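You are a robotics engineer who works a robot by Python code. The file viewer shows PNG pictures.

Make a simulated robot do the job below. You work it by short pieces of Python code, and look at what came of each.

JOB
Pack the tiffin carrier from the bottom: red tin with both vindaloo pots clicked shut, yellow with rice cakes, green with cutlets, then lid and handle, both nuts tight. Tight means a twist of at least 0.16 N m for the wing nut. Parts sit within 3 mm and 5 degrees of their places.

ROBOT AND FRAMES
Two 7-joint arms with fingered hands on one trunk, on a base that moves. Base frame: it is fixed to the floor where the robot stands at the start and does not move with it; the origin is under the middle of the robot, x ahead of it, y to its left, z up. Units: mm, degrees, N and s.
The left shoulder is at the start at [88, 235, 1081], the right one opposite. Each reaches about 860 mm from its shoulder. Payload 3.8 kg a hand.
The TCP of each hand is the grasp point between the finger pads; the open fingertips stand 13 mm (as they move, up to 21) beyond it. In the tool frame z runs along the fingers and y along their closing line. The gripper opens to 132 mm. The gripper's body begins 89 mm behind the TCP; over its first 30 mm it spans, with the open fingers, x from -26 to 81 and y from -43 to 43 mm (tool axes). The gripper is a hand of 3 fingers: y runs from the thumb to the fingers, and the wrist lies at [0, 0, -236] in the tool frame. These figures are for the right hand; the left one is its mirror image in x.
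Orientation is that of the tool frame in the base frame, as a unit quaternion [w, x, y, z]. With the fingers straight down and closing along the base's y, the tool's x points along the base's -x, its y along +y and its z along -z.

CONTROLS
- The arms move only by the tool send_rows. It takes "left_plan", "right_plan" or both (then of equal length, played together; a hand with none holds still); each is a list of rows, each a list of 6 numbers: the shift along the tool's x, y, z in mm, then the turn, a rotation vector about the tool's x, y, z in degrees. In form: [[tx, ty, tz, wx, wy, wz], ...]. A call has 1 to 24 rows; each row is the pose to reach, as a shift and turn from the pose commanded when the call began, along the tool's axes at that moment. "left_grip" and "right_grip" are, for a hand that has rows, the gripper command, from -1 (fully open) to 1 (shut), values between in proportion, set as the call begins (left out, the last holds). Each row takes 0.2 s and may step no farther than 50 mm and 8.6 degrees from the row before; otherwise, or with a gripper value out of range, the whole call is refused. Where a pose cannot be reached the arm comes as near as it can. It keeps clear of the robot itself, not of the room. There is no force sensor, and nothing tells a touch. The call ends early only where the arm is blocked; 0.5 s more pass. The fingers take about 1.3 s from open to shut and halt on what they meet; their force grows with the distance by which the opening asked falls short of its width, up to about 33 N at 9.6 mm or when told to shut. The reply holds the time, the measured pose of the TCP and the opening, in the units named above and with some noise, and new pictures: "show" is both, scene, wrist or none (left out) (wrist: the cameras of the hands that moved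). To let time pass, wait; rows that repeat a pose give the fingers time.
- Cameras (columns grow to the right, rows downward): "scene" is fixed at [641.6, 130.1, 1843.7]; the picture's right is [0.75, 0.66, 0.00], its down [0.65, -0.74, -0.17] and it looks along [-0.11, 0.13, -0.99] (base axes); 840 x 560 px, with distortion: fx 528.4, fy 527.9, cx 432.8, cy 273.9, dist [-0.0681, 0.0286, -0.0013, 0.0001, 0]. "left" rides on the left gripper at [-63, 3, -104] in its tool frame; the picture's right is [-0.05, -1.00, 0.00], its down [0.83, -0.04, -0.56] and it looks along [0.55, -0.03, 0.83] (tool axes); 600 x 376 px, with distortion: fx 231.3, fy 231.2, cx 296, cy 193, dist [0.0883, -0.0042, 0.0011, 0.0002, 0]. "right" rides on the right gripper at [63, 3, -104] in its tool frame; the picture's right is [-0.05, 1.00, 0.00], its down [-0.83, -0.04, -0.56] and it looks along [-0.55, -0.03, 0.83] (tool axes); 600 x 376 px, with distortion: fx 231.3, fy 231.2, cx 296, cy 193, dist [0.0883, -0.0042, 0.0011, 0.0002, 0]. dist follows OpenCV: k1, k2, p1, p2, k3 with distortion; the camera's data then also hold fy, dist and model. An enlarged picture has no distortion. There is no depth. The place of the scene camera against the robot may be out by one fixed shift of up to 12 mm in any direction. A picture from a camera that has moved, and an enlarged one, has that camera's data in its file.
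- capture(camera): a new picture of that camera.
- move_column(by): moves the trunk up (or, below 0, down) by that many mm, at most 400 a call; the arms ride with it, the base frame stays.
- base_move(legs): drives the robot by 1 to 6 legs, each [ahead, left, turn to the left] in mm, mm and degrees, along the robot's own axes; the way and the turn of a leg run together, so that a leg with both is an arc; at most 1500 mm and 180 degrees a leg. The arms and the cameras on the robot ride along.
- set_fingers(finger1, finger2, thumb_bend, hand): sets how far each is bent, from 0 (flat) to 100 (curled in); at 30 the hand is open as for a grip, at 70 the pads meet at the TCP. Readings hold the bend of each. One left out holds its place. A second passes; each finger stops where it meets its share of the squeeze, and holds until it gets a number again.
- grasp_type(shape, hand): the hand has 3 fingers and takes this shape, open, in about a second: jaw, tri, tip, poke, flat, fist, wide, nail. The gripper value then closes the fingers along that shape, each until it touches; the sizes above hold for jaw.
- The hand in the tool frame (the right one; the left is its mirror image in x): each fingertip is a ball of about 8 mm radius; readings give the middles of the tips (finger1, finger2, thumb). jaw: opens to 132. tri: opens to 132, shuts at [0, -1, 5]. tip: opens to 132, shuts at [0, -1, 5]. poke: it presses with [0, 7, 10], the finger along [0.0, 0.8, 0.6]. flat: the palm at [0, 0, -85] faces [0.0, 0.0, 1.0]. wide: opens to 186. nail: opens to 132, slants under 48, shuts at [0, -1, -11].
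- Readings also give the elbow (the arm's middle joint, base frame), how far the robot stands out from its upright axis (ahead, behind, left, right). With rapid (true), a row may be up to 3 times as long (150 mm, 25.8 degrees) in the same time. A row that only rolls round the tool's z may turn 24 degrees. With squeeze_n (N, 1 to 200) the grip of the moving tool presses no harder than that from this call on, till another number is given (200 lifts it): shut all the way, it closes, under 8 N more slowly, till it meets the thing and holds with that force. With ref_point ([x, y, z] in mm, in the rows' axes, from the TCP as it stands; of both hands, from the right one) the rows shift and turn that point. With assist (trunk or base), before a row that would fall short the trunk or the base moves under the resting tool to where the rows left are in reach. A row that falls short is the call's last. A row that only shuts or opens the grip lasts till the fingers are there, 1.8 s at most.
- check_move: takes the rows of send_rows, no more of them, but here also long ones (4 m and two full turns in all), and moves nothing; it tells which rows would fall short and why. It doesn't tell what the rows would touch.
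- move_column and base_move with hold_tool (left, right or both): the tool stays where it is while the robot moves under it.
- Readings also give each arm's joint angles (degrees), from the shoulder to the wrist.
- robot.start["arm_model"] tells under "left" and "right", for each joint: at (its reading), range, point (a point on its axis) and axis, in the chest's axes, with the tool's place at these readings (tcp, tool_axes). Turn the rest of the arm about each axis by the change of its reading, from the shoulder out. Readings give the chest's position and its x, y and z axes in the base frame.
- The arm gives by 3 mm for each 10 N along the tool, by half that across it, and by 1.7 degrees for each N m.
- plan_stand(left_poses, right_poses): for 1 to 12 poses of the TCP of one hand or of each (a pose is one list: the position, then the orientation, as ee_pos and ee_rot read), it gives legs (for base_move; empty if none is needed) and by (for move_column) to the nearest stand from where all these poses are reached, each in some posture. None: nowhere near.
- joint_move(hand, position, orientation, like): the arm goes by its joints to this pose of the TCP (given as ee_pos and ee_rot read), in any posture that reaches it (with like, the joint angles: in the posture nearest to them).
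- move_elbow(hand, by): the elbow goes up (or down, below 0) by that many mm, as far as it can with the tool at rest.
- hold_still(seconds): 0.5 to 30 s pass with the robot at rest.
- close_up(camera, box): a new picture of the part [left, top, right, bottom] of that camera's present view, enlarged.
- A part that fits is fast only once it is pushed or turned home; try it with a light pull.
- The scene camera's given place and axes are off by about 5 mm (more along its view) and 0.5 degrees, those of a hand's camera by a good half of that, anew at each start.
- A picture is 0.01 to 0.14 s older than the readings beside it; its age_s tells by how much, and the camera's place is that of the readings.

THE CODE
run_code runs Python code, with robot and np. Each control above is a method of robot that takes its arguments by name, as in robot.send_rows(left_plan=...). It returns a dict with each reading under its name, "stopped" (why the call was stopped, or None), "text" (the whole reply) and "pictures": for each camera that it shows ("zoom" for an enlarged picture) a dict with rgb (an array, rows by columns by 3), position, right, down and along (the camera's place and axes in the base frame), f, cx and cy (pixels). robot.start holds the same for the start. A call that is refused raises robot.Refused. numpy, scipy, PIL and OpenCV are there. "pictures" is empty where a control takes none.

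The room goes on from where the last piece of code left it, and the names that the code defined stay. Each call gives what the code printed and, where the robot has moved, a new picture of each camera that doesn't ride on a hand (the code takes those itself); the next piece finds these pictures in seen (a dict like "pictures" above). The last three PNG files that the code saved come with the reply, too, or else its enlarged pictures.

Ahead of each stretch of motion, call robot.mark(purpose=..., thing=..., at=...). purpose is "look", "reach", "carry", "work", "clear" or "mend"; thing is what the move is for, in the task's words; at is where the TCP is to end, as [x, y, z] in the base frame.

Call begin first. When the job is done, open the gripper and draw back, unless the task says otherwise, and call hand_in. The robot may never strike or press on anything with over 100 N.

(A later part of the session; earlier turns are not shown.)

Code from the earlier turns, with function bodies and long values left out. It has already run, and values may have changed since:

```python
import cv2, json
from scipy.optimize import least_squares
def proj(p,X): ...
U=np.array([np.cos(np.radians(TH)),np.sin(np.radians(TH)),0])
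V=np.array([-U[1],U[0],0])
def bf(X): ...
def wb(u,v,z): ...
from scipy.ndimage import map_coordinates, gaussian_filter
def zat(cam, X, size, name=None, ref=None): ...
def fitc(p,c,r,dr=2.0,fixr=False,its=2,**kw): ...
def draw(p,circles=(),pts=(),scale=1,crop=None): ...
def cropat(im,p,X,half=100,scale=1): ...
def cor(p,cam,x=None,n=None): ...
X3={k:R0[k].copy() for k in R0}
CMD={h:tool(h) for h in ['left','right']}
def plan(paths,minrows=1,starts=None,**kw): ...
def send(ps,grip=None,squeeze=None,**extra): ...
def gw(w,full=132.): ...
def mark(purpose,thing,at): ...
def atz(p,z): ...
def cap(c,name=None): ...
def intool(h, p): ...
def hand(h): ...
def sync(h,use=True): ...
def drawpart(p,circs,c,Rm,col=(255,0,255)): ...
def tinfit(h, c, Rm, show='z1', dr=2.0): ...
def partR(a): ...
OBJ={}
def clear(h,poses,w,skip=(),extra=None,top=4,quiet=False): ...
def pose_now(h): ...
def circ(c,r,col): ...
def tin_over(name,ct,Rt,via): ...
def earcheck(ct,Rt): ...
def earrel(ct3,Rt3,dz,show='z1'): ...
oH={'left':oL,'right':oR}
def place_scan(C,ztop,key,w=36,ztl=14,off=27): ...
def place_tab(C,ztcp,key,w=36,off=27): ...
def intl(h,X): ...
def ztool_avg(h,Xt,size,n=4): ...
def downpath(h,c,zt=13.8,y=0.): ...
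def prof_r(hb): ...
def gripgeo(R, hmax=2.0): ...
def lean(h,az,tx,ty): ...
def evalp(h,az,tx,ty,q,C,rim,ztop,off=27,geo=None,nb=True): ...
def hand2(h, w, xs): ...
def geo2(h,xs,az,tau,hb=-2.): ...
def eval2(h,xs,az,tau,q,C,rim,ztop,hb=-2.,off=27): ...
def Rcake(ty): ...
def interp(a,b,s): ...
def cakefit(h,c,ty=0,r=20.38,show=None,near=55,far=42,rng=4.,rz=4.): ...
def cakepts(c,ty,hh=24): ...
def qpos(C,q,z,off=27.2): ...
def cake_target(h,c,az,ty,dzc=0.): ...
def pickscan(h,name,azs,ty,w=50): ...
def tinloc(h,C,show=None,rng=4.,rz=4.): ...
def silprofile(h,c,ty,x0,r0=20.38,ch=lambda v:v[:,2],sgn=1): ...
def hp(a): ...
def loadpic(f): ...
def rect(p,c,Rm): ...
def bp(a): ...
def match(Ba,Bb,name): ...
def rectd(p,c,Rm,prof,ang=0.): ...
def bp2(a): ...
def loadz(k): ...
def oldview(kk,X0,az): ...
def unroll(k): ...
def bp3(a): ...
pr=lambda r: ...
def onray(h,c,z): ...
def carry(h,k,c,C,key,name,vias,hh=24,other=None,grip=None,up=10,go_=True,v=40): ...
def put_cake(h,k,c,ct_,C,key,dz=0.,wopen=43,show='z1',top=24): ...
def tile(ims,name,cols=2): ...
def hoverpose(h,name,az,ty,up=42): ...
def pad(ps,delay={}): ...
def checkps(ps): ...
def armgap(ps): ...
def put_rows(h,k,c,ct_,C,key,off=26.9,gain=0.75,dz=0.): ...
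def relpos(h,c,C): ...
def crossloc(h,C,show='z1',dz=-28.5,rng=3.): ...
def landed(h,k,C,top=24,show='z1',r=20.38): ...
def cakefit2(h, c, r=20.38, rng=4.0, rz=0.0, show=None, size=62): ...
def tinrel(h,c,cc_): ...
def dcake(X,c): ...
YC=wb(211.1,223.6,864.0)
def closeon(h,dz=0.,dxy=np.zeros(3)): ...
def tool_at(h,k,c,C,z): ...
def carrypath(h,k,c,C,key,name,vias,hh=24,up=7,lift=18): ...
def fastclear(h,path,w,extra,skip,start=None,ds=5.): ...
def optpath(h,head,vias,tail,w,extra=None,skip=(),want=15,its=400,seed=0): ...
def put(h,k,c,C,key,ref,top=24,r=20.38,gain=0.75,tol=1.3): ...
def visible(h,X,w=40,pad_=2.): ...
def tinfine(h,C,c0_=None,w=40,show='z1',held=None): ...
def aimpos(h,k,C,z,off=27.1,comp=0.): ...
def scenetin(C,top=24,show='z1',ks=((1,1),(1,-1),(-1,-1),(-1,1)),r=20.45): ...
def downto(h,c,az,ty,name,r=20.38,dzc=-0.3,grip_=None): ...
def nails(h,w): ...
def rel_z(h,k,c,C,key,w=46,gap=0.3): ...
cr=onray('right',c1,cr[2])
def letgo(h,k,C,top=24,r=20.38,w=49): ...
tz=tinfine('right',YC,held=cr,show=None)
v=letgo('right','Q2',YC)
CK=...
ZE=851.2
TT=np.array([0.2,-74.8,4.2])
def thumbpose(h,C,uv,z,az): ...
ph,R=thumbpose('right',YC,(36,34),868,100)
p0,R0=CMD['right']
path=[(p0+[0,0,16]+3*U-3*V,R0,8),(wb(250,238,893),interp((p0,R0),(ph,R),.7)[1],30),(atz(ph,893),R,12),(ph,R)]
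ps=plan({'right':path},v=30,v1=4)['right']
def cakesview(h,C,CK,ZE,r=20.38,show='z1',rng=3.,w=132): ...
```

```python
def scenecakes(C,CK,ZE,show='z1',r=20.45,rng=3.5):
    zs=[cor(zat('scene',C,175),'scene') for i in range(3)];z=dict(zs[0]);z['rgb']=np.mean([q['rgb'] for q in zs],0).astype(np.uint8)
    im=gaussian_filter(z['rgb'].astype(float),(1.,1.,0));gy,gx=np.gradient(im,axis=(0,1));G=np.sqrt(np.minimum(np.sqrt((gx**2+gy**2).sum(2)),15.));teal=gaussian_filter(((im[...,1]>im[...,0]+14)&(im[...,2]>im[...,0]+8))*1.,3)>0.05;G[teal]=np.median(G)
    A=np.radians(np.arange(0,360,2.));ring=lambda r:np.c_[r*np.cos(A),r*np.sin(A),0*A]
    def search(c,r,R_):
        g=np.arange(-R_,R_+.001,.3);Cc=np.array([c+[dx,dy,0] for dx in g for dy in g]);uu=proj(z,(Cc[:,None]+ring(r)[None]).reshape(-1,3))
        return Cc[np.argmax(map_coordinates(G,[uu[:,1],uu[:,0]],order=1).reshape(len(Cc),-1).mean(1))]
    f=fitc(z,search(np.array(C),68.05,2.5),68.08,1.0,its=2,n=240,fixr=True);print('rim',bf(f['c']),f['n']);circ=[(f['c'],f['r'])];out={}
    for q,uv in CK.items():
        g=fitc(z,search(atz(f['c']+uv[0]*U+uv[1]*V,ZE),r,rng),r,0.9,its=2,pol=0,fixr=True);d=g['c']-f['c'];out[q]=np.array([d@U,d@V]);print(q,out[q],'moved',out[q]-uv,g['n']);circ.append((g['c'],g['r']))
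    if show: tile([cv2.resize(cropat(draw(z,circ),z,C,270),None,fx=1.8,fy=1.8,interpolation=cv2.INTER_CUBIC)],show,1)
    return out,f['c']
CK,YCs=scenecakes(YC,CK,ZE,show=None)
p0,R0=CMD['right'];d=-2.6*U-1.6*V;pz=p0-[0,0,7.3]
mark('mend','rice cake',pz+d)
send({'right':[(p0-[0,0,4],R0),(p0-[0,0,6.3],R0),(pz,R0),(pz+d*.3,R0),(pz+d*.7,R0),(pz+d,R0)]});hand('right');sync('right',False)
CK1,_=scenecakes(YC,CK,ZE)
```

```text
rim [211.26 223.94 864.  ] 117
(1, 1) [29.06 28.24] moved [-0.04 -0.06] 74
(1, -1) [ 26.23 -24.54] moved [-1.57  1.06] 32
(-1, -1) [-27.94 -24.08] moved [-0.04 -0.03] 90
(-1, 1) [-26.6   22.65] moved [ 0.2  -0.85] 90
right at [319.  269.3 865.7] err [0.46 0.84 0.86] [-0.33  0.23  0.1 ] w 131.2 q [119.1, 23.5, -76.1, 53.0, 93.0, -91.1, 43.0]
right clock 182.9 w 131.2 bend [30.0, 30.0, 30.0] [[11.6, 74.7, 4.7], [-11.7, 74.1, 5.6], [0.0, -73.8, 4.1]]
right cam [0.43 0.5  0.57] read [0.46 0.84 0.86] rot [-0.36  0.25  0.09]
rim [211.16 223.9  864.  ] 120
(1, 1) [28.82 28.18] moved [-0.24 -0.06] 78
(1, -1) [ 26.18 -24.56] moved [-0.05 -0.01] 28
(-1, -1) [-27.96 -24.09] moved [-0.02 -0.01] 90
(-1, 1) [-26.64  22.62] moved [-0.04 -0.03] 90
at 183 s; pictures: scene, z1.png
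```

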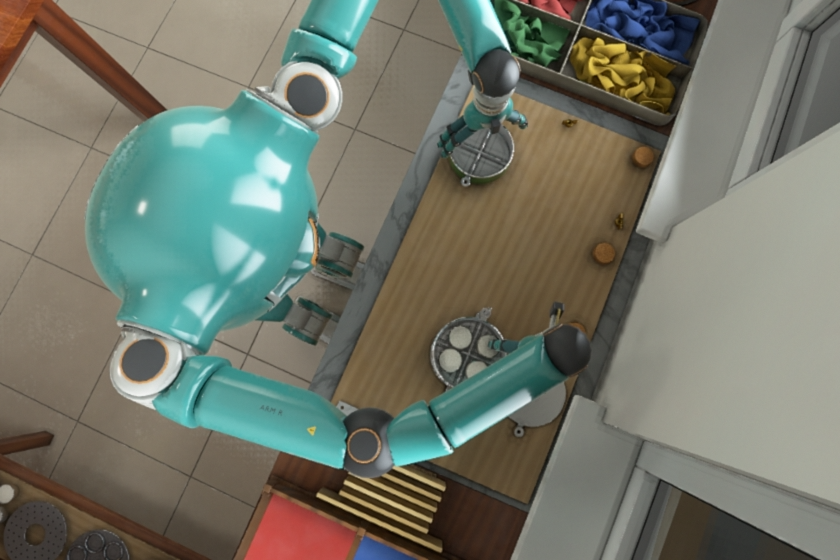

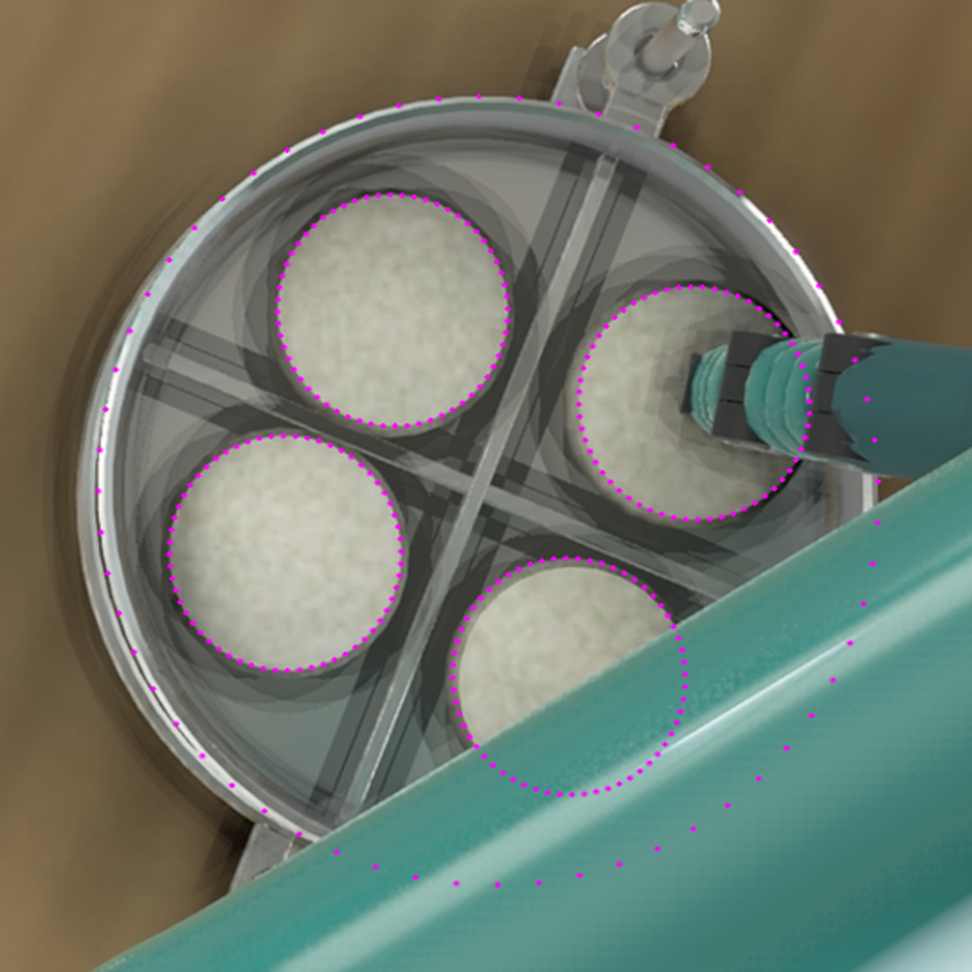

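```python
def sceneframe(C,z=None,dz=-28.5):
    if z is None:
        zs=[cor(zat('scene',C,175),'scene') for i in range(3)];z=dict(zs[0]);z['rgb']=np.mean([q['rgb'] for q in zs],0).astype(np.uint8)
    im=gaussian_filter(z['rgb'].astype(float).sum(2),.7);off=np.arange(-4,4.01,.05);res=[]
    for ax,(e1,e2) in enumerate(((U,V),(V,U))):
        S=np.r_[np.arange(-56,-42,2.),np.arange(-12,-5,2.),np.arange(6,13,2.),np.arange(44,57,2.)];cen=[]
        for s in S:
            P=C+[0,0,dz]+off[:,None,None]*e1+(s+np.linspace(-1,1,5))[None,:,None]*e2;uv=proj(z,P.reshape(-1,3));v=map_coordinates(im,[uv[:,1],uv[:,0]],order=1).reshape(len(off),-1).mean(1)
            g=np.gradient(v);f=lambda x:np.interp(x,off,g);t=np.arange(-2,2,.05);cen.append(t[np.argmax(f(t-1.4)-f(t+1.4))])
        cen=np.array(cen);s_=least_squares(lambda x:cen-x[0]-x[1]*S,[0,0],loss='cauchy',f_scale=.15);res.append(s_.x);print(ax,s_.x.round(4).tolist(),np.round(cen,1).tolist())
    return res
p0,R0=CMD['right'];d=-2.0*U-1.5*V
send({'right':[(p0+d*.4,R0),(p0+d*.8,R0),(p0+d,R0)]});hand('right');sync('right',False)
CK2,YCs=scenecakes(YC,CK1,ZE);fr=sceneframe(YCs)
```

```text
right at [315.6 268.3 864.8] err [-1.02  0.8  -0.04] [-0.23  0.17  0.  ] w 129.5 q [118.8, 24.2, -76.1, 54.5, 93.0, -91.0, 43.8]
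right clock 183.8 w 129.5 bend [30.0, 30.0, 31.0] [[11.6, 74.7, 4.7], [-11.7, 74.1, 5.6], [0.5, -75.4, 3.5]]
right cam [-0.37  0.07  0.13] read [-1.02  0.8  -0.04] rot [-0.27  0.17 -0.01]
rim [211.14 223.87 864.  ] 115
(1, 1) [26.31 27.25] moved [-2.51 -0.93] 73
(1, -1) [ 26.19 -24.51] moved [0.01 0.05] 30
(-1, -1) [-27.96 -24.1 ] moved [-0.   -0.01] 90
(-1, 1) [-26.64  22.63] moved [0.   0.01] 90
0 [0.1055, -0.0071] [0.5, 0.5, 0.6, 0.5, 0.5, 0.5, 0.4, 0.1, 0.1, 0.1, 0.1, 0.1, 0.1, 0.1, 0.1, -0.2, -0.2, -0.2, -0.2, -0.3, -0.2, -0.2]
1 [-0.0238, 0.0036] [-0.2, -0.2, -0.2, -0.2, -0.2, -0.2, -0.1, -0.5, 0.1, 0.0, 0.0, 0.1, 0.1, 0.0, 0.1, -0.2, -0.2, -0.0, 2.0, -1.2, -2.0, 0.7]
at 184 s; pictures: scene, z1.png
```

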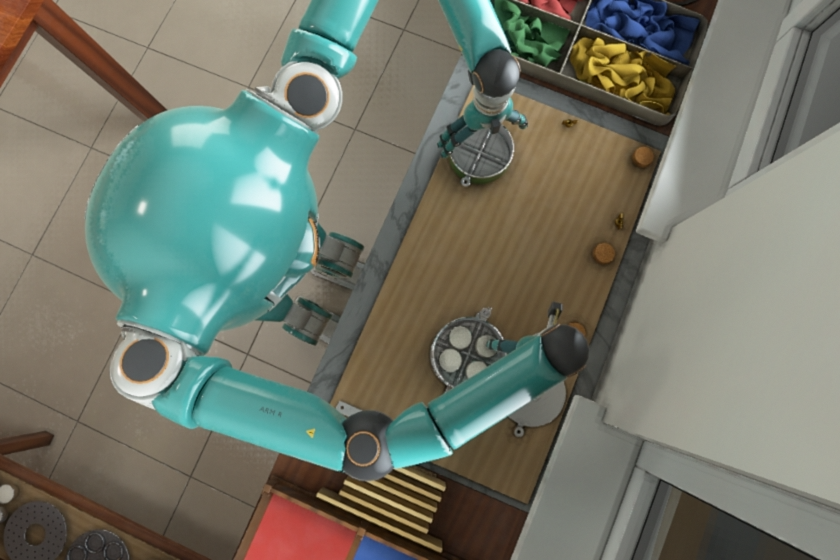

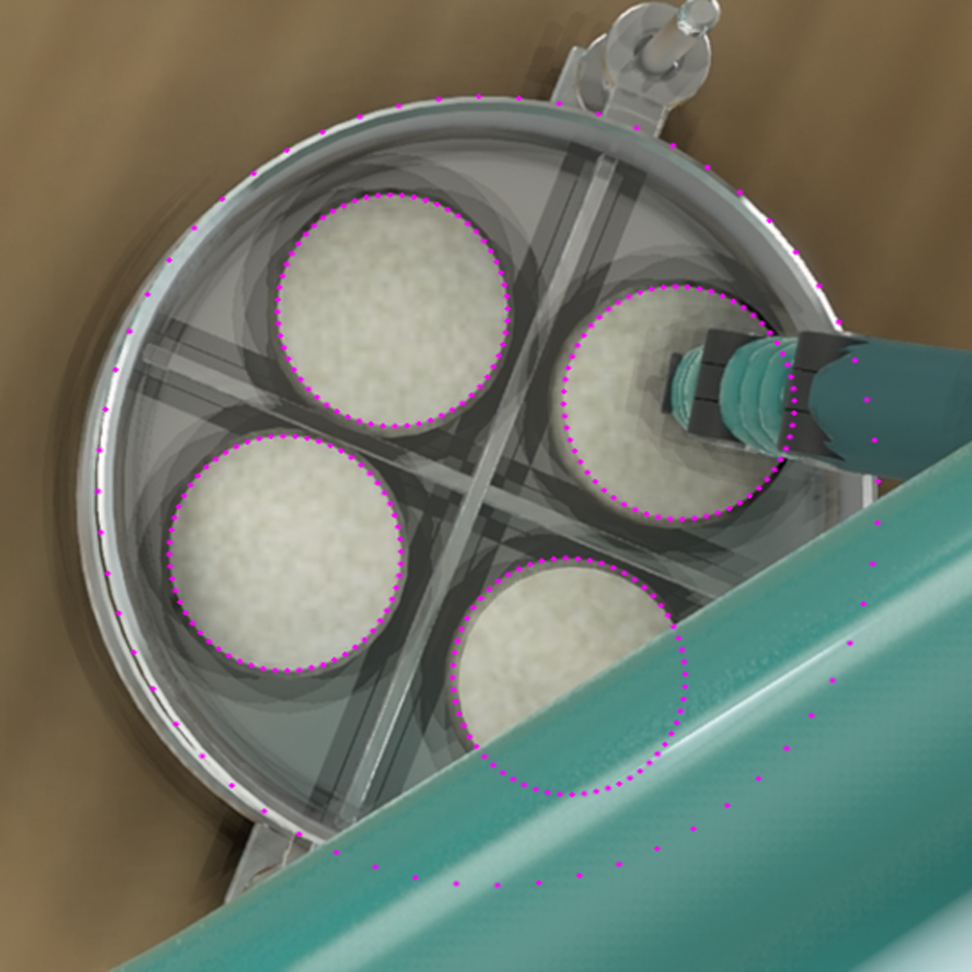

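```python
CK=dict(CK2);CK[(1,-1)]=np.array([27.8,-25.6]);ZP=CMD['right'][0][2]-(CMD['right'][1]@TT)[2]*-1;print(ZP)
def drag(h,C,q,want,zp,az=100,back=np.zeros(3),lost=1.6,name='rice cake',lift=6.):
    uv=CK[q];e=np.array(want,float)-uv;n=e/np.linalg.norm(e);s=uv-7*n;pz,R=thumbpose(h,C,s,zp,az);d=(e+lost*n);d=d[0]*U+d[1]*V;p0,R0=CMD[h]
    path=[(atz(p0+back,pz[2]+lift),R0,4),(pz+[0,0,lift],R,4),(pz,R)];ps=plan({h:path},v=30,v0=3,v1=2,ad=5)[h]+[(pz+d*s_,R) for s_ in (.3,.65,.9,1)]
    o=clear(h,ps,132,skip=('c1','c2','c3','c4'),top=3);assert o[0][1]>2 and checkps({h:ps})
    mark('mend',name,pz+d);send({h:ps});hand(h);sync(h,False)
def more(h,e):
    p0,R0=CMD[h];d=e[0]*U+e[1]*V;send({h:[(p0+d*s_,R0) for s_ in (.5,1)]});sync(h,False)
drag('right',YC,(-1,1),(-27.1,27.0),ZP,back=0.8*U+0.5*V)
CK[(-1,1)]=CK[(-1,1)]+[0,3];CKn,YCs=scenecakes(YC,CK,ZE)
```

```text
860.6928759256442
  clear right [('yel', 13.4), ('rodBt', 33.0), ('stack', 39.9)]
11 rows; every row is in reach
right at [256.8 257.9 865. ] err [-1.32 -0.6   0.11] [-0.3   0.18  0.32] w 130.1 q [117.7, 33.1, -76.4, 77.2, 94.1, -90.0, 57.4]
right clock 186.4 w 130.1 bend [30.0, 30.0, 31.0] [[11.6, 74.7, 4.7], [-11.7, 74.1, 5.6], [-0.3, -76.4, 3.1]]
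right cam [-1.02 -1.12 -0.21] read [-1.32 -0.6   0.11] rot [-0.33  0.16  0.28]
rim [211.16 224.03 864.  ] 101
(1, 1) [21.96 24.93] moved [-4.36 -2.32] 26
(1, -1) [ 23.61 -27.19] moved [-4.19 -1.59] 34
(-1, -1) [-27.96 -24.11] moved [ 0.   -0.01] 90
(-1, 1) [-28.18  25.45] moved [-1.54 -0.18] 72
at 186 s; pictures: scene, z1.png
```

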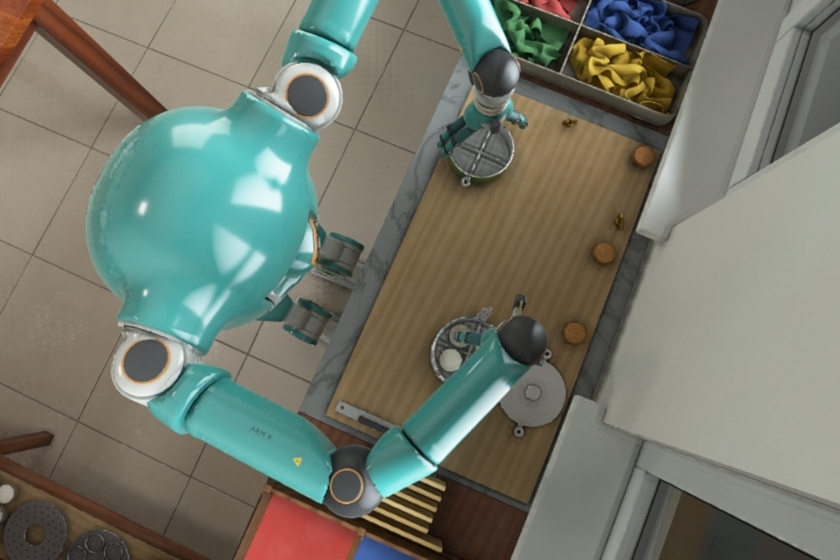

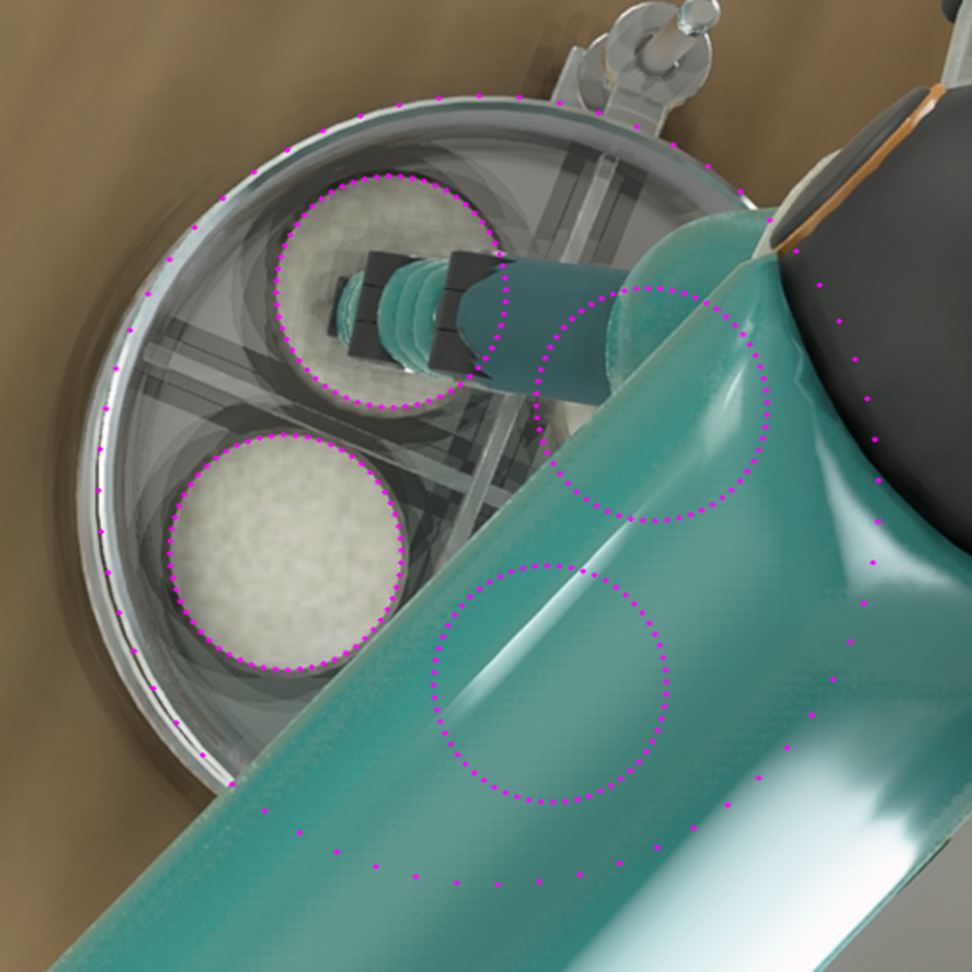

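```python
CK[(-1,1)]=CKn[(-1,1)]
more('right',(1.6,1.6));CKn,_=scenecakes(YC,{(-1,1):CK[(-1,1)]+[.5,1]},ZE,show=None);CK.update(CKn)
drag('right',YC,(-1,-1),(-26.0,-27.8),ZP+0.2,back=-0.4*U-0.6*V,lost=2.2)
CKn,YCs=scenecakes(YC,{(-1,1):CK[(-1,1)],(1,1):CK[(1,1)],(-1,-1):np.array([-27.3,-26.5])},ZE);o0=cakesview('right',YC,{**CK,(-1,-1):np.array([-27.3,-26.5])},ZE,show='z2')
```

```text
right at [259.6 259.2 865.8] err [-0.13 -0.52  0.91] [-0.3   0.18  0.32] w 131.6 q [117.8, 32.8, -76.4, 76.3, 94.1, -90.1, 56.9]
right cam [ 0.95 -1.16  0.34] read [-0.13 -0.52  0.91] rot [-0.29  0.14  0.23]
rim [211.23 223.96 864.  ] 104
(-1, 1) [-27.06  26.04] moved [ 0.62 -0.41] 72
  clear right [('yel', 20.6), ('rodBt', 30.4), ('stack', 41.7)]
10 rows; every row is in reach
right at [254.2 214.4 865.1] err [-2.74  0.7   0.01] [-0.35  0.08  0.06] w 131.6 q [116.7, 40.8, -76.7, 84.0, 94.9, -89.5, 56.7]
right clock 189.5 w 131.6 bend [30.0, 30.0, 30.0] [[11.6, 74.7, 4.7], [-11.7, 74.1, 5.6], [0.4, -76.2, 4.1]]
right cam [-1.7   0.59 -0.04] read [-2.74  0.7   0.01] rot [-0.3   0.13  0.05]
rim [211.17 223.83 864.  ] 107
(-1, 1) [-26.86  26.1 ] moved [0.2  0.06] 90
(1, 1) [26.37 27.34] moved [0.05 0.08] 56
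(-1, -1) [-27.05 -27.21] moved [ 0.25 -0.71] 72
(1, 1) [24.84 27.74] vs [26.31 27.25] diff [-1.47  0.49] 85
(1, -1) [ 26.19 -25.22] vs [ 27.8 -25.6] diff [-1.61  0.38] 86
(-1, -1) [-28.52 -26.51] vs [-27.3 -26.5] diff [-1.22 -0.01] 62
(-1, 1) [-28.33  26.52] vs [-27.06  26.04] diff [-1.26  0.48] 86
thumb [-29.77 -22.59] 861.2
at 190 s; pictures: scene, z1.png, z2.png
```

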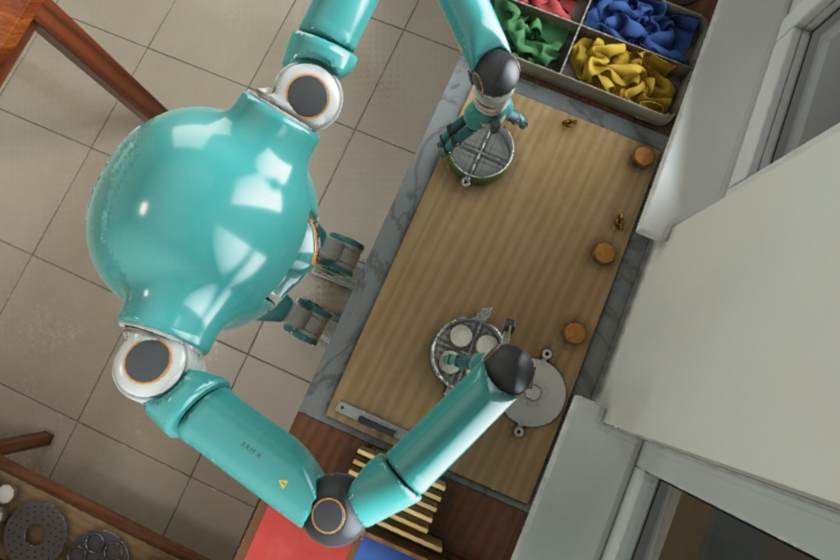

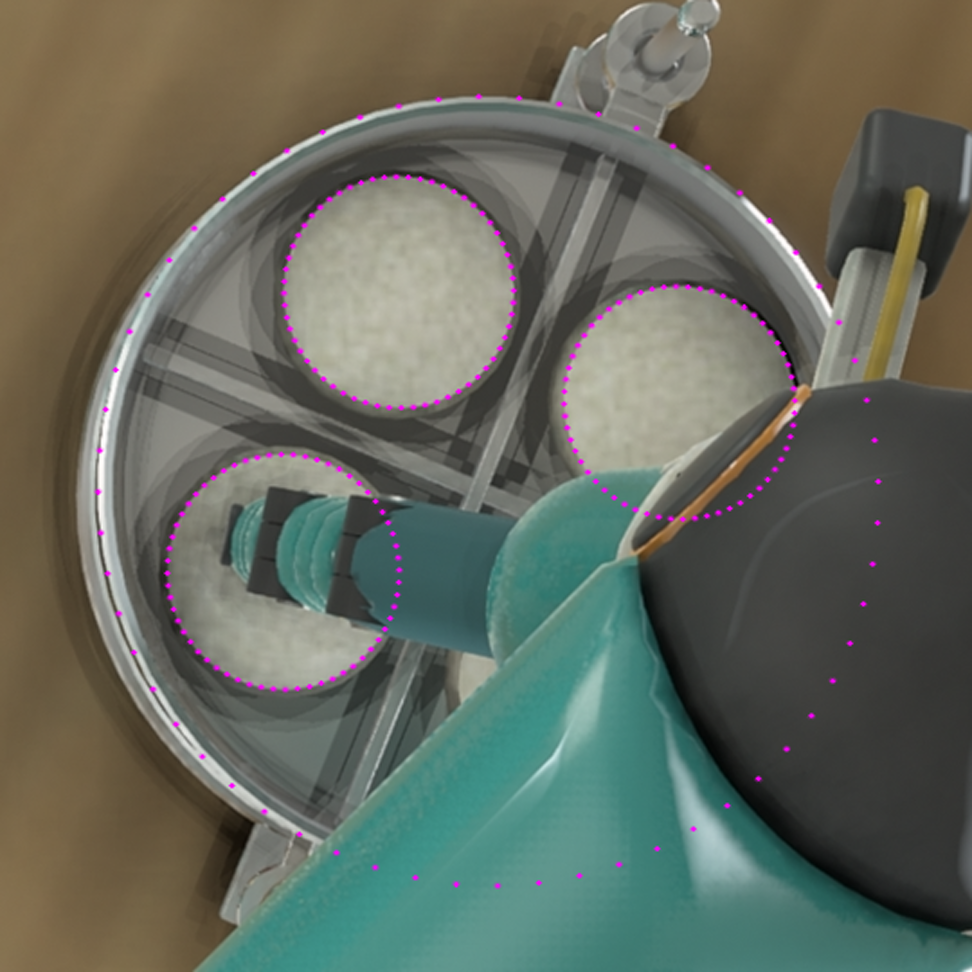

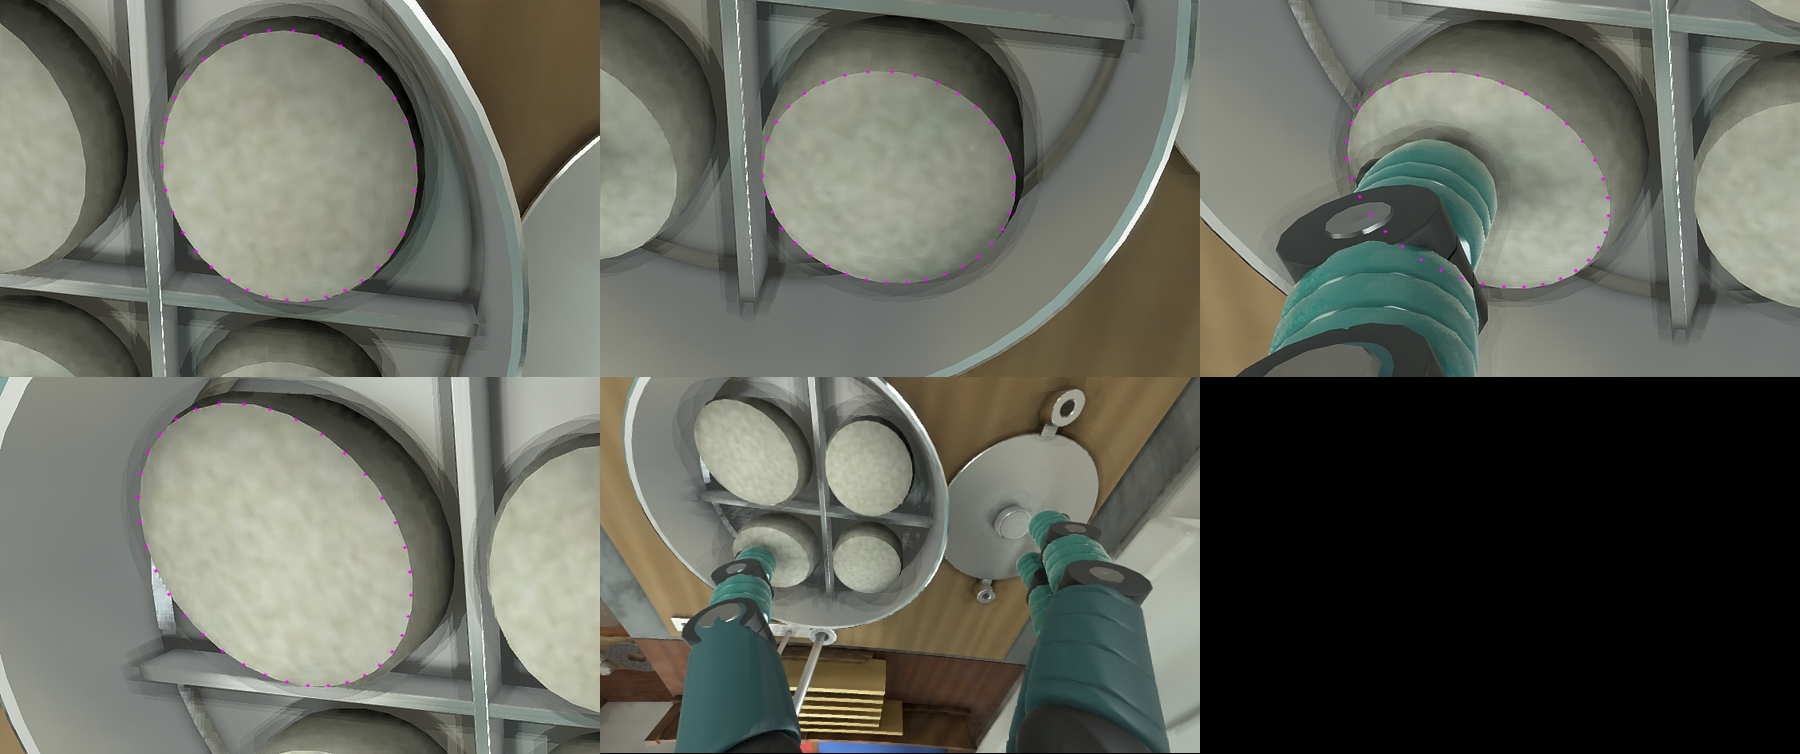

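```python
CK.update(CKn)
drag('right',YC,(1,-1),(27.6,-27.4),ZP+0.2,back=-0.5*U+0.8*V,lost=2.0)
o0=cakesview('right',YC,{**CK,(1,-1):np.array([27.3,-27.])},ZE,show='z2');CKn,YCs=scenecakes(YC,{q:CK[q] for q in ((-1,1),(1,1),(-1,-1))},ZE)
```

```text
clear right [('yel', 20.3), ('rodBt', 37.9), ('stack', 39.9)]
11 rows; every row is in reach
right at [313.7 214.1 866.4] err [0.64 0.34 1.31] [-0.1   0.06  0.06] w 131.0 q [117.2, 34.4, -76.2, 65.8, 93.6, -90.5, 44.9]
right clock 191.9 w 131.0 bend [30.0, 30.0, 30.0] [[11.6, 74.7, 4.7], [-11.7, 74.1, 5.6], [-0.4, -74.4, 3.9]]
right cam [ 0.36 -0.73  0.43] read [0.64 0.34 1.31] rot [-0.03  0.07  0.01]
(1, 1) [25.1  27.02] vs [26.37 27.34] diff [-1.27 -0.31] 78
(1, -1) [ 26.14 -28.72] vs [ 27.3 -27. ] diff [-1.16 -1.72] 58
(-1, -1) [-28.64 -27.73] vs [-27.05 -27.21] diff [-1.6  -0.52] 86
(-1, 1) [-28.43  25.83] vs [-26.86  26.1 ] diff [-1.57 -0.27] 42
thumb [ 28.48 -22.71] 861.7
rim [211.15 223.73 864.  ] 175
(-1, 1) [-26.84  26.16] moved [0.03 0.06] 90
(1, 1) [26.44 27.28] moved [ 0.07 -0.05] 90
(-1, -1) [-27.03 -27.09] moved [0.01 0.12] 90
at 192 s; pictures: scene, z2.png, z1.png
```

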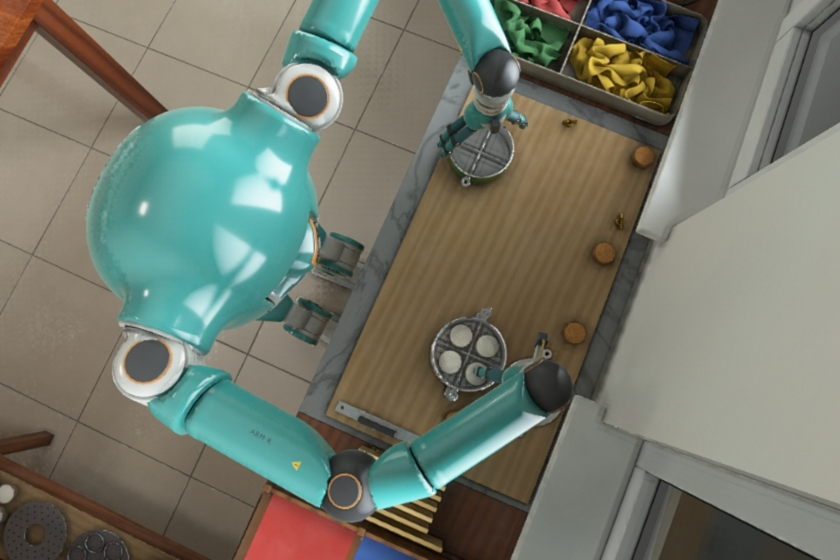

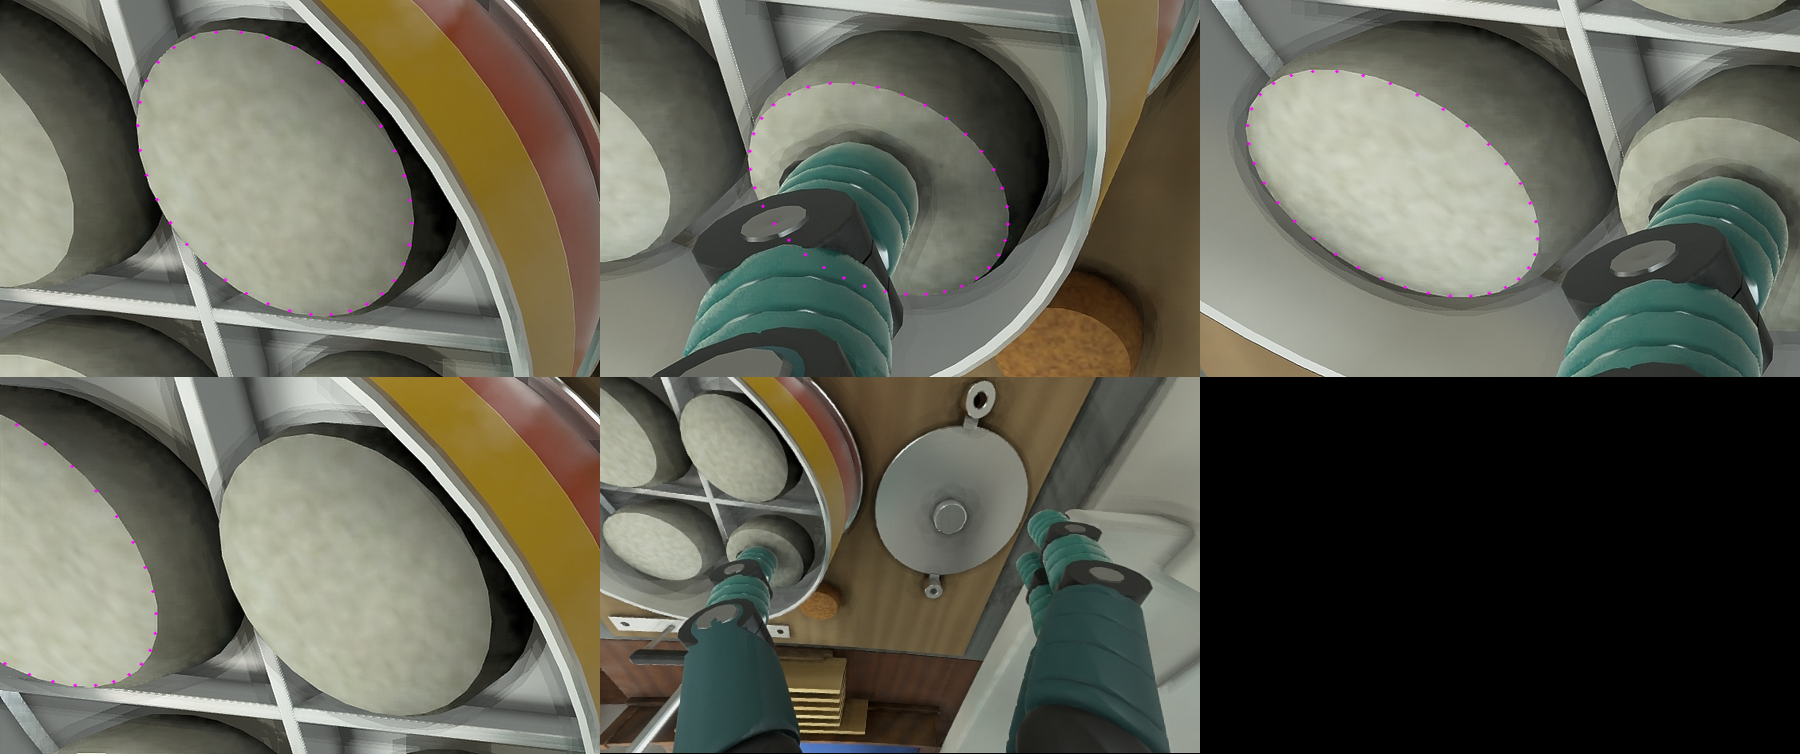

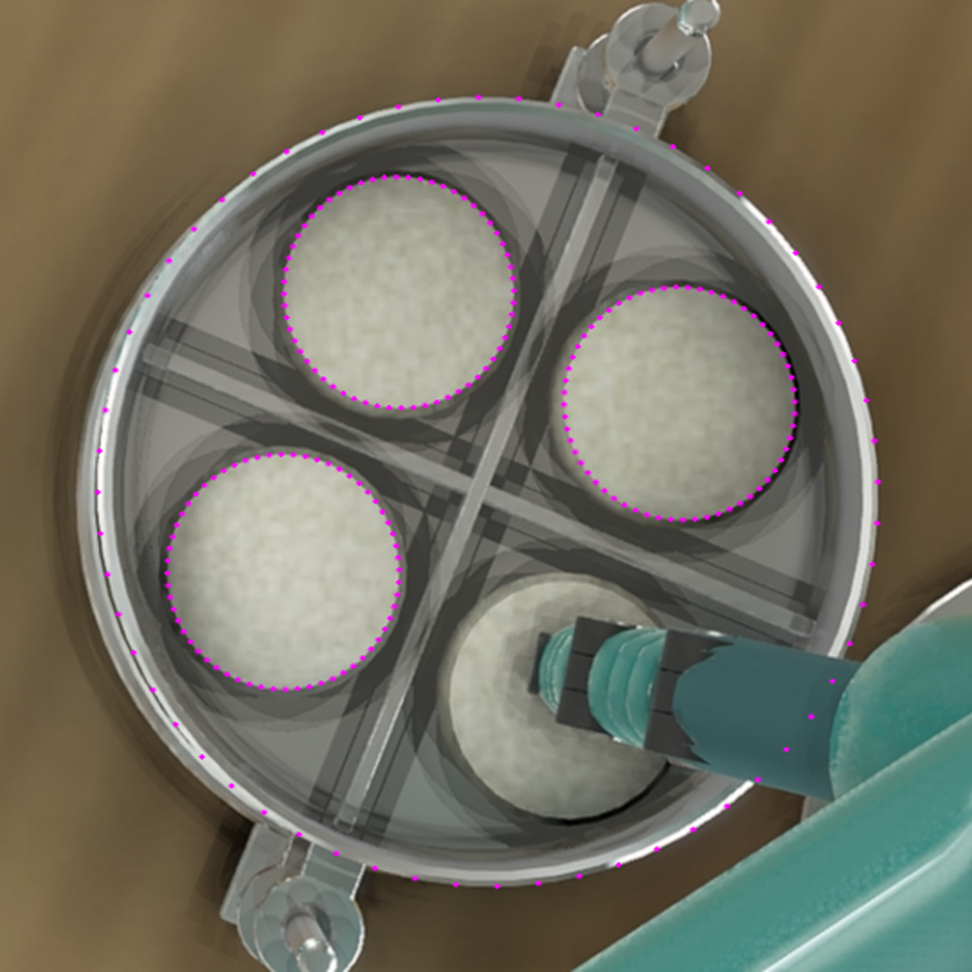

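```python
for k in ('cut1','cut2','cut3','cut4'): X3[k][2]=778.4
for ty in (6,-6):
    print(ty);pickscan('right','cut1',range(160,260,12),ty)
```

```text
6
160 [('board', 6.2), ('rodAt', 12.3), ('yel', 12.4), ('stack', 12.5)]
172 [('board', 6.2), ('stack', 6.9), ('yel', 7.0), ('yelE1', 9.4)]
184 [('yelE1', 0.6), ('stack', 4.5), ('yel', 4.9), ('board', 6.2)]
196 [('yelE1', -8.8), ('rodAt', -2.5), ('stack', 5.6), ('yel', 5.8)]
208 [('yelE1', -12.5), ('rodAt', -6.3), ('stack', 2.4), ('yel', 2.7)]
220 [('yelE1', -8.0), ('rodAt', -1.6), ('stack', 2.8), ('yel', 3.4)]
232 [('yelE1', -15.2), ('rodAt', -8.9), ('board', 6.2), ('stack', 6.9)]
244 [('yelE1', -8.3), ('rodAt', -2.0), ('board', 6.2), ('stack', 14.0)]
256 [('yelE1', -0.7), ('rodAt', 5.6), ('board', 6.2), ('yel', 23.1)]
-6
160 [('yelE1', 4.9), ('stack', 5.2), ('yel', 5.3), ('board', 6.2)]
172 [('yelE1', -1.5), ('stack', 2.2), ('yel', 2.6), ('rodAt', 4.8)]
184 [('yelE1', -9.3), ('rodAt', -3.0), ('stack', 3.1), ('yel', 3.7)]
196 [('yelE1', -15.0), ('rodAt', -8.8), ('stack', 4.8), ('yel', 5.2)]
208 [('yelE1', -6.8), ('rodAt', -0.4), ('stack', 4.9), ('yel', 5.5)]
220 [('yelE1', -12.8), ('rodAt', -6.5), ('board', 6.2), ('stack', 8.4)]
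232 [('yelE1', -7.8), ('rodAt', -1.5), ('board', 6.2), ('stack', 14.8)]
244 [('yelE1', 1.7), ('board', 6.2), ('rodAt', 8.0), ('stack', 23.4)]
256 [('board', 6.2), ('yelE1', 10.5), ('rodAt', 16.8), ('rack', 30.2)]
at 192 s; pictures: none, as the robot has not moved
```

```python
p0,R0=CMD['right'];mark('clear','rice cake',p0+[0,0,30])
b=1.9*V-0.3*U
send({'right':[(p0+b*.6,R0),(p0+b,R0),(p0+b+[0,0,4],R0),(p0+b+[0,0,14],R0),(p0+b+[0,0,28]+4*U,R0)]})
ph,R=hoverpose('right','cut1',158,6);p0,R0=CMD['right']
pathr=optpath('right',[],[(325,170,900,.3,30),(280,90,880,.9,30)],[(atz(ph,850),R,12),(ph,R)],60,its=200)
ps=plan({'right':pathr},v=40)['right']
print([min(v for ww in (max(50,132-20*i-25),min(132,max(50,132-20*i+25))) for k,v in clear('right',[q],ww,quiet=True)).round(0) for i,q in enumerate(ps)])
CKn,YCs=scenecakes(YC,{**CK,(1,-1):np.array([27.4,-27.5])},ZE)
```

```text
right at [315.  215.4 893.5] err [-1.47 -0.94  0.41] [-0.02 -0.26  0.16] w 131.5 q [119.6, 34.4, -76.1, 64.3, 95.3, -92.2, 44.0]
vias [[315.5, 167.0, 886.0, 0.4, 30.0], [275.3, 114.2, 876.6, 0.8, 30.0]] clear along [16, 16, 20, 27, 37, 42, 35, 29, 24, 20, 16, 15, 11]
[np.float64(19.0), np.float64(14.0), np.float64(15.0), np.float64(27.0), np.float64(40.0), np.float64(35.0), np.float64(29.0), np.float64(24.0), np.float64(18.0), np.float64(17.0), np.float64(15.0), np.float64(11.0), np.float64(10.0)]
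rim [211.17 223.87 864.  ] 166
(1, 1) [26.41 27.32] moved [ 0.04 -0.01] 90
(1, -1) [ 27.32 -28.18] moved [-0.08 -0.68] 75
(-1, -1) [-27.02 -27.1 ] moved [0.03 0.11] 90
(-1, 1) [-26.87  26.15] moved [-0.    0.05] 90
at 193 s; pictures: scene, z1.png
```

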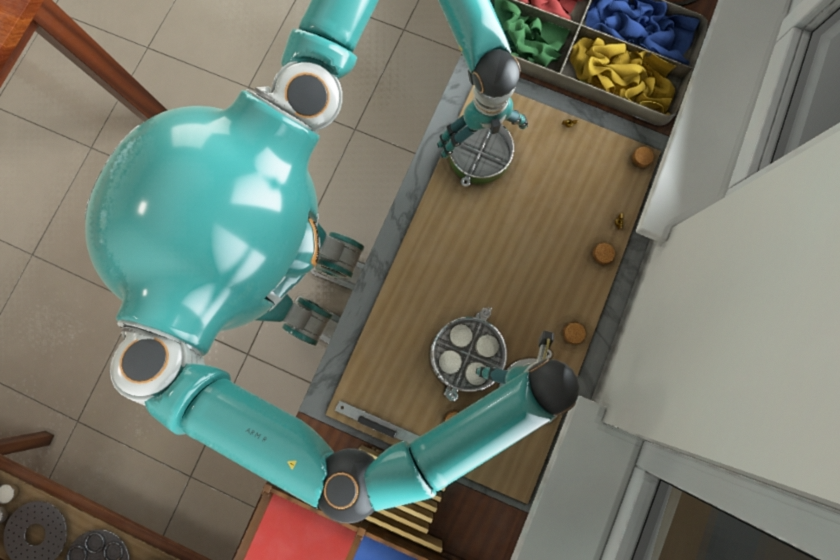

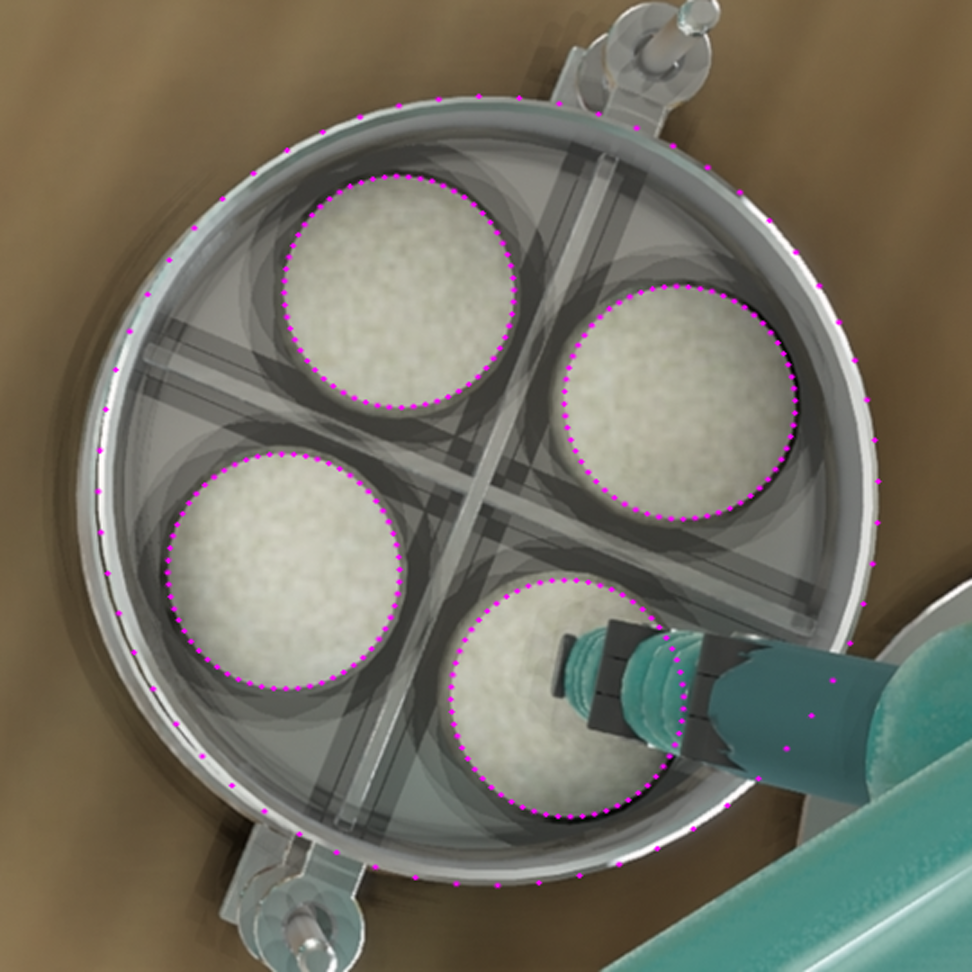

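```python
assert checkps({'right':ps});mark('reach','cutlet',ph-[0,0,42]);send({'right':ps},grip={'right':gw(50)});sync('right');sync('left')
for k in ('c1','c2','c3','c4'): OBJ.pop(k)
cr,i3=cakefit('right',intl('right',X3['cut1']),6,show='z2')
z_,pts=silprofile('right',cr,6,[22,4,22,15],ch=lambda v:v[:,0]*1.-v[:,2]*.5)
ct,Rt=tinfit('left',intl('left',(X3['grE1']+X3['grE2'])/2),partR(42),dr=3,show=None);ct,Rt=tinfit('left',ct,Rt,dr=1.5)
```

```text
13 rows; every row is in reach
right at [241.5  91.5 817.7] err [-0.55  0.51 -2.12] [-0.19 -0.26 -0.05] w 49.2 q [103.2, 56.8, -72.3, 91.9, 94.5, -88.1, -12.1]
right cam [-0.83  0.12 -0.6 ] read [-0.55  0.51 -2.12] rot [-0.22 -0.24 -0.11]
left cam [ 0.05 -1.14 -1.21] read [-1.37 -0.11 -2.95] rot [-0.2  -0.01  0.15]
  fit [(59, 58, 0.0), (50, 50, -0.0)]
  cake right in tool [-3.13 -0.3  40.89] board [240.62  91.07 778.26]
right [[21.86, 4.1], [21.88, 14.16]] rms px 0.33 240 194
  fit [(60, 60, 0.04), (59, 49, -0.12), (39, 28, -0.22), (40, 31, -0.01), (144, 134, 0.05)]
  in tool [ 0.25 -1.13 54.9 ] up [0.0025, 0.0053, -1.0] ear az 42.15
  fit [(60, 60, 0.05), (60, 49, -0.11), (30, 29, -0.13), (36, 29, 0.01), (144, 137, 0.04)]
  in tool [ 0.25 -1.14 54.88] up [0.0038, 0.0038, -1.0] ear az 42.16
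at 196 s; pictures: scene, z2.png, z1.png
```

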